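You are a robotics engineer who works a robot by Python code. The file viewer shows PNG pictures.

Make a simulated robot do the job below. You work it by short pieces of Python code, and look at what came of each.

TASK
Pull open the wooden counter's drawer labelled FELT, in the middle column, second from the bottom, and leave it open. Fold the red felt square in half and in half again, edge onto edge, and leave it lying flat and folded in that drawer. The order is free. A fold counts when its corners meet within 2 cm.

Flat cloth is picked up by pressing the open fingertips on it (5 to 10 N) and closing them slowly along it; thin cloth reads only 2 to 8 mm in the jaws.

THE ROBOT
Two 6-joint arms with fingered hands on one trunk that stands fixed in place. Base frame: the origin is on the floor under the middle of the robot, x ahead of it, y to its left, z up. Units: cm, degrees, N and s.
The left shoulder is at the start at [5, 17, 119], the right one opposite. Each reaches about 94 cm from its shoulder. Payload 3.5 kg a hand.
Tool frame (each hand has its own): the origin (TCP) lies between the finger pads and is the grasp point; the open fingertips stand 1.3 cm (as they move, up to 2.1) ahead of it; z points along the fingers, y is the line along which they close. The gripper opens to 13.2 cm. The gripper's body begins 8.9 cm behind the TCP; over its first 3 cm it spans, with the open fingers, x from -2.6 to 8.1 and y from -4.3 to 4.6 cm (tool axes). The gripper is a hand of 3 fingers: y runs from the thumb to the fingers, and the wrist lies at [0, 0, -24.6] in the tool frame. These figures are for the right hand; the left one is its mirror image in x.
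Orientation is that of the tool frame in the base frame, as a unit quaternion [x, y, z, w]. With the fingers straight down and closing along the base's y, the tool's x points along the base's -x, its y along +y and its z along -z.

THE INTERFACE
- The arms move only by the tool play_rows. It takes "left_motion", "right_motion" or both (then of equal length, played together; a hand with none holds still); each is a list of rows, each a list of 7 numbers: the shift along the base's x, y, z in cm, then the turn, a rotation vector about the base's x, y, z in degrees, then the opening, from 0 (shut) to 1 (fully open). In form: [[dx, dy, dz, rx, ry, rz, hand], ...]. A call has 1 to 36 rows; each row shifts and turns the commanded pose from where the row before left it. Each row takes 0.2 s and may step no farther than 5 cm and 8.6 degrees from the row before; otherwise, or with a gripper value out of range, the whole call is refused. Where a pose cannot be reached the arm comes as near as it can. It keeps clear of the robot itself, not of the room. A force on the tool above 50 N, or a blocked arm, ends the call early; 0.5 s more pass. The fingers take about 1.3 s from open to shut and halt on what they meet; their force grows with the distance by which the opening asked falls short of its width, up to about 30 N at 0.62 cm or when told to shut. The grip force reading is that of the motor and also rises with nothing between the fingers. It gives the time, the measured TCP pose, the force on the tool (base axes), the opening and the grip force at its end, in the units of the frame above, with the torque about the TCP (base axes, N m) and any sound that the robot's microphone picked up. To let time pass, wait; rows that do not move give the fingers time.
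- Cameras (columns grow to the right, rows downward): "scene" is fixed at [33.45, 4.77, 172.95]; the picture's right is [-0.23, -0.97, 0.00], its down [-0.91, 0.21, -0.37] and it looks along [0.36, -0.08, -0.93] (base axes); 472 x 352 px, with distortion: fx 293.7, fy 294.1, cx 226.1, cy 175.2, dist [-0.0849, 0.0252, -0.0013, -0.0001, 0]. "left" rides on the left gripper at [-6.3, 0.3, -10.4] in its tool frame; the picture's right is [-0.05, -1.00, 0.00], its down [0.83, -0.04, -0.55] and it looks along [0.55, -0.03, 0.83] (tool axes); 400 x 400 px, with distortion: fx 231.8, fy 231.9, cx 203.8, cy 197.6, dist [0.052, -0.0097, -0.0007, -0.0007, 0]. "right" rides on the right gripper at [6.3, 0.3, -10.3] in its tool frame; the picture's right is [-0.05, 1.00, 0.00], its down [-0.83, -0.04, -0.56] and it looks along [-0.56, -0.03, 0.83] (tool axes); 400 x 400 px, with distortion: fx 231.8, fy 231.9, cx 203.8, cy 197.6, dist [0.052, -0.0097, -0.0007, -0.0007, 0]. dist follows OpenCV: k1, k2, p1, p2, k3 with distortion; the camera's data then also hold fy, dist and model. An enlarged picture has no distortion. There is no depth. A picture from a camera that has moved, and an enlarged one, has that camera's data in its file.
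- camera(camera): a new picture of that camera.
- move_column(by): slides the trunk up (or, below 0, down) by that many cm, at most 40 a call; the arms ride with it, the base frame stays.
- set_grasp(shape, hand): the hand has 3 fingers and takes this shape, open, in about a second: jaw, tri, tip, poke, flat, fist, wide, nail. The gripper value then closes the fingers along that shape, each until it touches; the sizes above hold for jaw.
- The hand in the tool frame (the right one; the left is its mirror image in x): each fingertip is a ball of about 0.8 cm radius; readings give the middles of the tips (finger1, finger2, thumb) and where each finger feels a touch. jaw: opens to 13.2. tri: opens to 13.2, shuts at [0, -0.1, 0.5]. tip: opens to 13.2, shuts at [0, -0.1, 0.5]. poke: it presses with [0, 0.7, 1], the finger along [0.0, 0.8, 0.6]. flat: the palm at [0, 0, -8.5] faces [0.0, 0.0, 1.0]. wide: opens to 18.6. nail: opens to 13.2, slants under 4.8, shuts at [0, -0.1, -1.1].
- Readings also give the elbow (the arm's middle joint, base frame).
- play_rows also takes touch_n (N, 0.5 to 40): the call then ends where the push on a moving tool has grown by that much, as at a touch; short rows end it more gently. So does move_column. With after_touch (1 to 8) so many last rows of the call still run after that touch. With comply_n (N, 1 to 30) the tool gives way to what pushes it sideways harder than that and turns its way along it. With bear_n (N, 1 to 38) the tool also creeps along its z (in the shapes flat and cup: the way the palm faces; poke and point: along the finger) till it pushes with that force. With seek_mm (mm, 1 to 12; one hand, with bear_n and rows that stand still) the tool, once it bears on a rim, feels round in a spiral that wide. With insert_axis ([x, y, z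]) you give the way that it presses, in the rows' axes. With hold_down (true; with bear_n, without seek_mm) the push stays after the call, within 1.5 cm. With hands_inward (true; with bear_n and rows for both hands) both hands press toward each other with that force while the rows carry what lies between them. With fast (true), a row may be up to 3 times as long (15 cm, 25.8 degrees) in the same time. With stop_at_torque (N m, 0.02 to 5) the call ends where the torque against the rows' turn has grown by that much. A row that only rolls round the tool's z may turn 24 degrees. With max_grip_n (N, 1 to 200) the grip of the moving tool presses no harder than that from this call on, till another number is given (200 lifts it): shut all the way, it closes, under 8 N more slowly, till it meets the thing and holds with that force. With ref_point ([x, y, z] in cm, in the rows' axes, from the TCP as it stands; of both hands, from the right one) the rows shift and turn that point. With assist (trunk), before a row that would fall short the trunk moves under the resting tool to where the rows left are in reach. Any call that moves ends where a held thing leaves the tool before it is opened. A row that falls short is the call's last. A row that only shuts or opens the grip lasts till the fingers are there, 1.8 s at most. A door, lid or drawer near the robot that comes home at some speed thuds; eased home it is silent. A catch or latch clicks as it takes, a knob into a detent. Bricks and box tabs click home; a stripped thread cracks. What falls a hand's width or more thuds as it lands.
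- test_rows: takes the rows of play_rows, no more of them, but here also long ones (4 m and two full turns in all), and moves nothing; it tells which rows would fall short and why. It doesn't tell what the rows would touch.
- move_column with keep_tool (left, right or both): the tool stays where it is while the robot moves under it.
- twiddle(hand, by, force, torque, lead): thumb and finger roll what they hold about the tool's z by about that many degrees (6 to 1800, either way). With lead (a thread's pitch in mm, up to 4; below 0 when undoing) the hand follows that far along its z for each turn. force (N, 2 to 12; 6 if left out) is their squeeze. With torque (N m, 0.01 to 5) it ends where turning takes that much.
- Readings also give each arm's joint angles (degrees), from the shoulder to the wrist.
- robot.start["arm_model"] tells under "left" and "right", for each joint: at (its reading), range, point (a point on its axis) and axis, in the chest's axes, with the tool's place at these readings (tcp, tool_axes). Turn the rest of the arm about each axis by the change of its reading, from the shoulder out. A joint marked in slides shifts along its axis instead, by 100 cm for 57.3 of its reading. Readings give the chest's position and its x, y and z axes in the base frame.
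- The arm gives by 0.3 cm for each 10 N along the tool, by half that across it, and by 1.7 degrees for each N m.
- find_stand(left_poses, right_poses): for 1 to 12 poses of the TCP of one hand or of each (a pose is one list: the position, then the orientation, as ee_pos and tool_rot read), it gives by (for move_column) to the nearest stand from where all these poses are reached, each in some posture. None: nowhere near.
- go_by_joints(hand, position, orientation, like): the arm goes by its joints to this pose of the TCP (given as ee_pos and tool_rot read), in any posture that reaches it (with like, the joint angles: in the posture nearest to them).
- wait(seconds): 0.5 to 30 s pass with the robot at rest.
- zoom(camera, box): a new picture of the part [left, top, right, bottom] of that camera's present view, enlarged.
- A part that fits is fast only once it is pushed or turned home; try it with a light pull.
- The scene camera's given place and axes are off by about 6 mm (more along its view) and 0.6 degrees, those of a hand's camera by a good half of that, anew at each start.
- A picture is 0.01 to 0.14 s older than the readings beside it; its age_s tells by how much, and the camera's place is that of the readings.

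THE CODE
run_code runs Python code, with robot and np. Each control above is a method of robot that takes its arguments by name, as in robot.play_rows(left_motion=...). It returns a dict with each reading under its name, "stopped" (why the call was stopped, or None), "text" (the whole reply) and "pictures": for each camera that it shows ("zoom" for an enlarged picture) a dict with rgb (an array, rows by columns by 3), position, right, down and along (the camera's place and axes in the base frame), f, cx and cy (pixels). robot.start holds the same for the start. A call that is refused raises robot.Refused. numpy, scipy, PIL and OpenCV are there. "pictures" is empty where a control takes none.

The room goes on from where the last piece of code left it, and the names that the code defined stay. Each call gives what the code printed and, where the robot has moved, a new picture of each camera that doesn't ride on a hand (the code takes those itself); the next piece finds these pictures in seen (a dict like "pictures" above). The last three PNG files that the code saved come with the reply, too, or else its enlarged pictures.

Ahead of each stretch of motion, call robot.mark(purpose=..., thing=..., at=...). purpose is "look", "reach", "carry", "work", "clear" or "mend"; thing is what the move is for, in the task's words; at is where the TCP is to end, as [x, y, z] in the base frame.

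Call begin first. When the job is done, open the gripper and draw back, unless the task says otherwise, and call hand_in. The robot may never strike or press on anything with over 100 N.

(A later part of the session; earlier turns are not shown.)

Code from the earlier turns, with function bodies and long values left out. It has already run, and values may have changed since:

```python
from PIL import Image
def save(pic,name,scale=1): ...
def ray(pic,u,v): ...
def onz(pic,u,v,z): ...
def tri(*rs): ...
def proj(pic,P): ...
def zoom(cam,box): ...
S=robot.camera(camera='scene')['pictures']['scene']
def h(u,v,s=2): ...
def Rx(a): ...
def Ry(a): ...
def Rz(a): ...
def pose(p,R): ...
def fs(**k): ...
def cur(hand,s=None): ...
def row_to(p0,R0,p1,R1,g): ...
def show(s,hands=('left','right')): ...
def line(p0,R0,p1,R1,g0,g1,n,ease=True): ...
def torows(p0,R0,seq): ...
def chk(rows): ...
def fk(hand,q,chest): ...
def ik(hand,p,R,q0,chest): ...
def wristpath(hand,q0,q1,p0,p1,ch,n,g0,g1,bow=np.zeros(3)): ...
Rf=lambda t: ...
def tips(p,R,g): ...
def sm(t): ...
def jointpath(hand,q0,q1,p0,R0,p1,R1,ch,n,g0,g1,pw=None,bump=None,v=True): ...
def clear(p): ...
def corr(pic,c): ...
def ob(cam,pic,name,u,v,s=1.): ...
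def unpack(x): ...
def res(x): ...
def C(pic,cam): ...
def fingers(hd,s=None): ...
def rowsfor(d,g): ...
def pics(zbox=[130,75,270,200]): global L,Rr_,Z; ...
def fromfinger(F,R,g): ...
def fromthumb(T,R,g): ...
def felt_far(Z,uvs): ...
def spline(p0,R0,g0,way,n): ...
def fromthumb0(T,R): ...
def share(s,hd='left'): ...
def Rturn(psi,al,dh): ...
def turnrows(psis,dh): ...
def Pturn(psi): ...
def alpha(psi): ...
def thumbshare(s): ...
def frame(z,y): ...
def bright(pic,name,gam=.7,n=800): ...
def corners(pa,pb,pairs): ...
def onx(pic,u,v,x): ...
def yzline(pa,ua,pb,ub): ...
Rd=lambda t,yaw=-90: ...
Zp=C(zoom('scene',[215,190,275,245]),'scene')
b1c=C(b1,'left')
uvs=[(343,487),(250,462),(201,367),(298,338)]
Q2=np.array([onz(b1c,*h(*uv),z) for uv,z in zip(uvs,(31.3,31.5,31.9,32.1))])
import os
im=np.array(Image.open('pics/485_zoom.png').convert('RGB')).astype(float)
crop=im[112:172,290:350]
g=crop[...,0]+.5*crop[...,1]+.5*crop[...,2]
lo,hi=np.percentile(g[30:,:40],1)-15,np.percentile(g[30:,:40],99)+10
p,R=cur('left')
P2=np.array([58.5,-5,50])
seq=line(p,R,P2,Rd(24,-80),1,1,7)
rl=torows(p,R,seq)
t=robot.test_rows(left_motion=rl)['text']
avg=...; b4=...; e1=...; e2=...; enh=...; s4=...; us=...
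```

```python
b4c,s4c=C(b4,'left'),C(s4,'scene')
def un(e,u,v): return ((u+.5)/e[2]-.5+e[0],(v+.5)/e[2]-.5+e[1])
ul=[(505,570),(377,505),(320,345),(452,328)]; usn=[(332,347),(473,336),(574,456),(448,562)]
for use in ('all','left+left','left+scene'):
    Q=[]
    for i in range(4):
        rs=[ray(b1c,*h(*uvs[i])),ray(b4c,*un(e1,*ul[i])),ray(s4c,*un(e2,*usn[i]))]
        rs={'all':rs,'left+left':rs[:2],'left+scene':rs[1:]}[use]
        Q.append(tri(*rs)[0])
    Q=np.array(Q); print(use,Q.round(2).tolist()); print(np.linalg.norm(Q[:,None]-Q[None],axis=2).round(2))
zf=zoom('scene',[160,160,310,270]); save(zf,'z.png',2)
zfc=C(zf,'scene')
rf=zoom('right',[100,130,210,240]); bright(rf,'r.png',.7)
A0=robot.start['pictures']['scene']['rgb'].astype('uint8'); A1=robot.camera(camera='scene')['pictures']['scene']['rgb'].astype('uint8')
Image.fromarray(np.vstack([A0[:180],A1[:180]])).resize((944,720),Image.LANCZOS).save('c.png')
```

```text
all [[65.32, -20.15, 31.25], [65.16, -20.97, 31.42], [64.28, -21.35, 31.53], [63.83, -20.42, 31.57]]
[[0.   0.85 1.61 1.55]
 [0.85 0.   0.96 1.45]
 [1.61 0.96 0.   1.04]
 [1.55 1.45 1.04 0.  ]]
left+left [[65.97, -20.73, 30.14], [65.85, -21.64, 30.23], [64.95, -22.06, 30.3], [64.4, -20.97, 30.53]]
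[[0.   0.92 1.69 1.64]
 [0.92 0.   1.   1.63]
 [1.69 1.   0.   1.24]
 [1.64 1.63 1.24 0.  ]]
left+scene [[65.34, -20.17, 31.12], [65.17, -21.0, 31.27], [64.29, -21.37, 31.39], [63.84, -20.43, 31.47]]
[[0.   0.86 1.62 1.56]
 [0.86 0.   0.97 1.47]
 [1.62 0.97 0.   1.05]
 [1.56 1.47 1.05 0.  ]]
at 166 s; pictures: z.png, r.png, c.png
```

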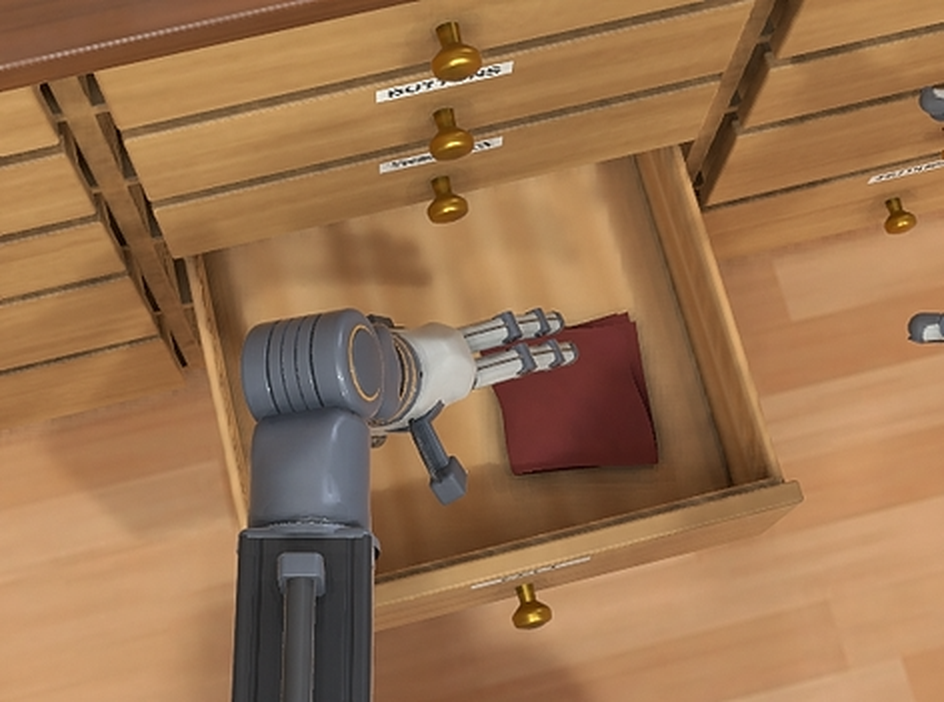

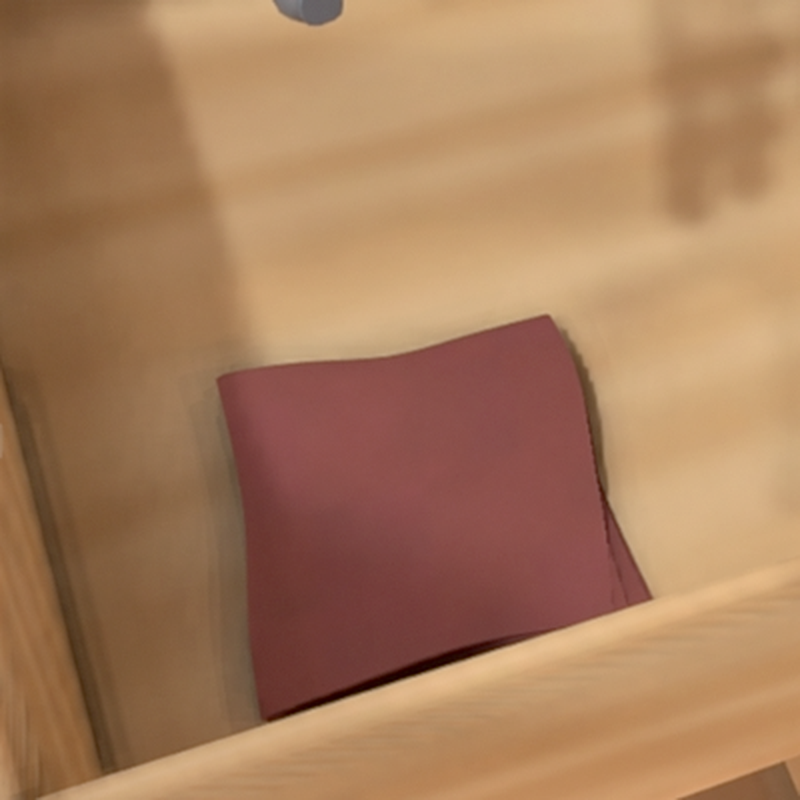

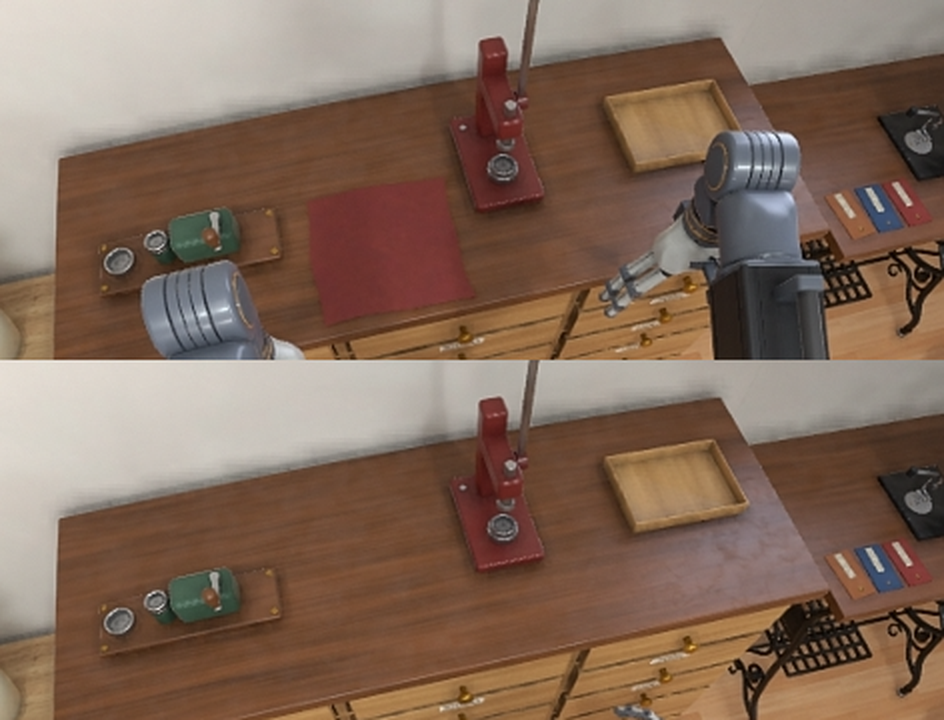

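```python
p,R=cur('left')
P3=np.array([55,6,63])
rl=torows(p,R,line(p,R,P3,Rd(15,-70),1,1,7));chk(rl)
t=robot.test_rows(left_motion=rl)['text'];print(t)
if t.startswith('every'):
    robot.mark(purpose='clear',thing='drawer labelled FELT',at=P3.tolist())
    st=robot.play_rows(left_motion=rl); show(st)
    s5=avg('scene',[int(us[0]-39),int(us[1]-29),int(us[0]+40),int(us[1]+30)]); enh(s5,'scene',30,14,'b.png')
    zf=zoom('scene',[160,160,310,270]); save(zf,'z.png',2)
```

```text
7 rows; max step 3.14 2.39
every row is in reach
left fingertips at the last pose, as now bent (base frame): [[56.3, -1.3, 64.5], [58.6, -0.4, 64.6], [52.5, 12.7, 60.8]]
t 167.9 stopped None
left [54.78  6.16 63.25] z [ 0.09 -0.25 -0.96] y [ 0.32 -0.91  0.27] F [0.0, 0.5, -0.6] op 13.22 gf 0.1 
   tips [[56.2, -1.1, 64.7], [58.4, -0.3, 64.8], [52.4, 12.8, 60.9]] tool [[-1.12, 7.4, 0.58], [1.22, 7.42, 0.47], [0.02, -7.47, 0.4]] j [-5.7, 98.2, 0.0, 3.6, 13.9, -91.5, -63.4]
right [ 57.9  -34.02  69.41] z [ 0.39  0.79 -0.47] y [ 0.92 -0.35  0.17] F [-0.2, 0.3, -0.8] op 12.0 gf 0.0 
   tips [[64.3, -35.4, 71.4], [64.3, -36.5, 69.3], [51.7, -31.2, 68.0]] tool [[1.25, 6.74, 0.5], [-1.1, 6.77, 0.58], [-0.01, -6.91, 0.47]] j [40.1, 91.0, 0.0, 8.5, 61.4, -103.0, -16.9]
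at 168 s; pictures: scene, b.png, z.png
```

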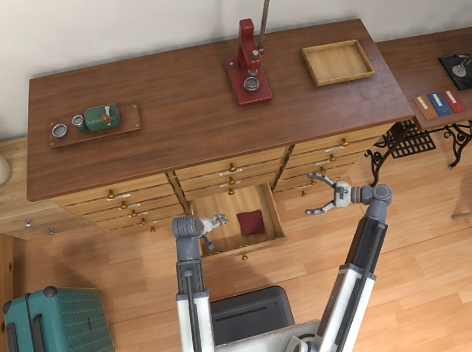

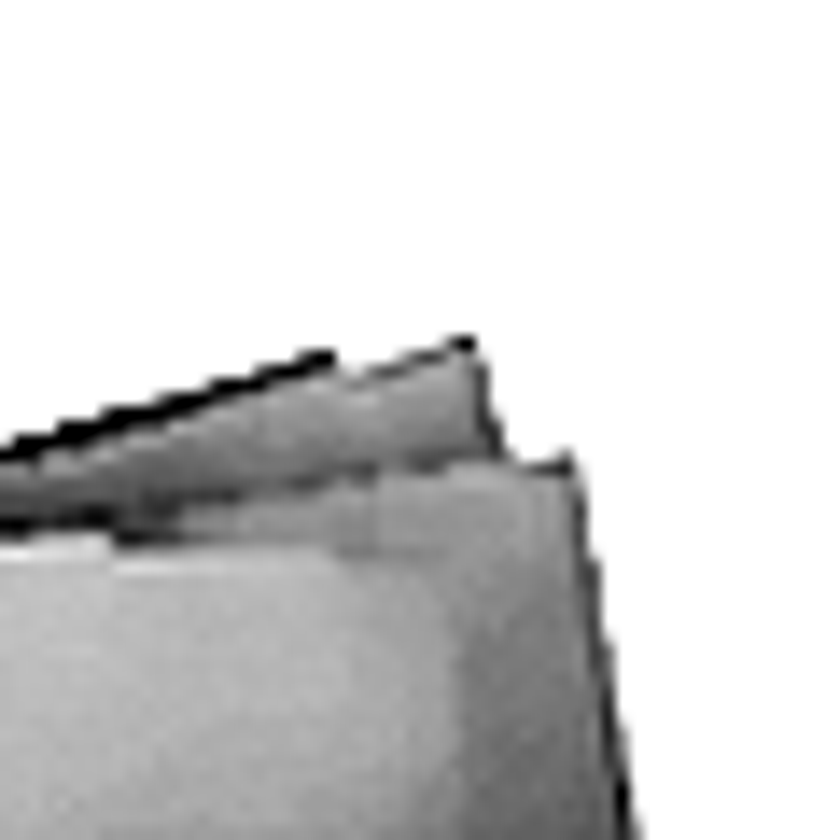

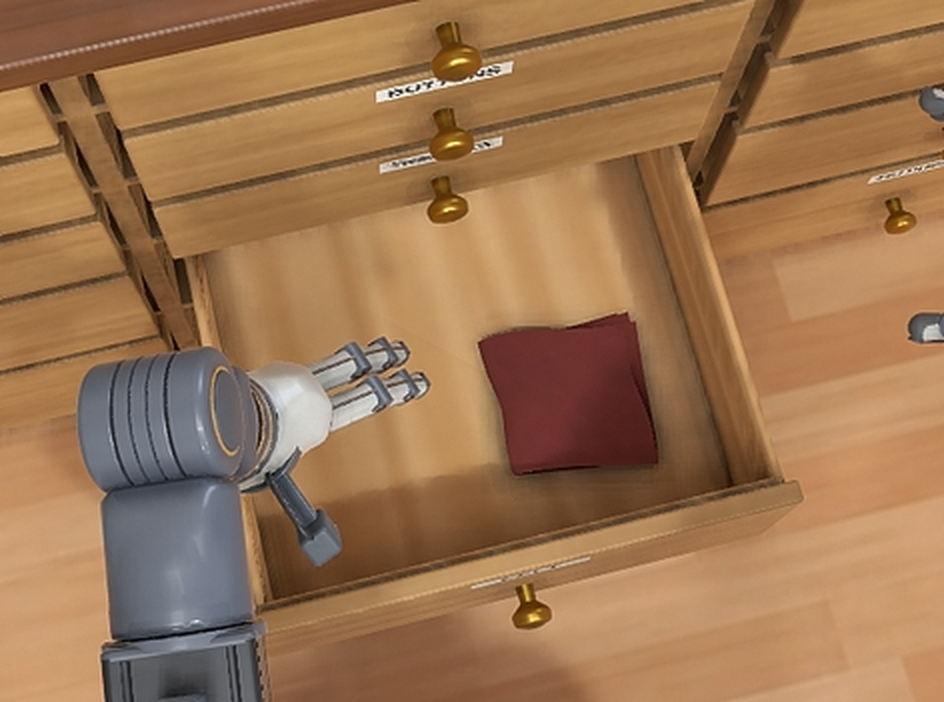

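Request:
hand_in()

```text
Handed in.
```

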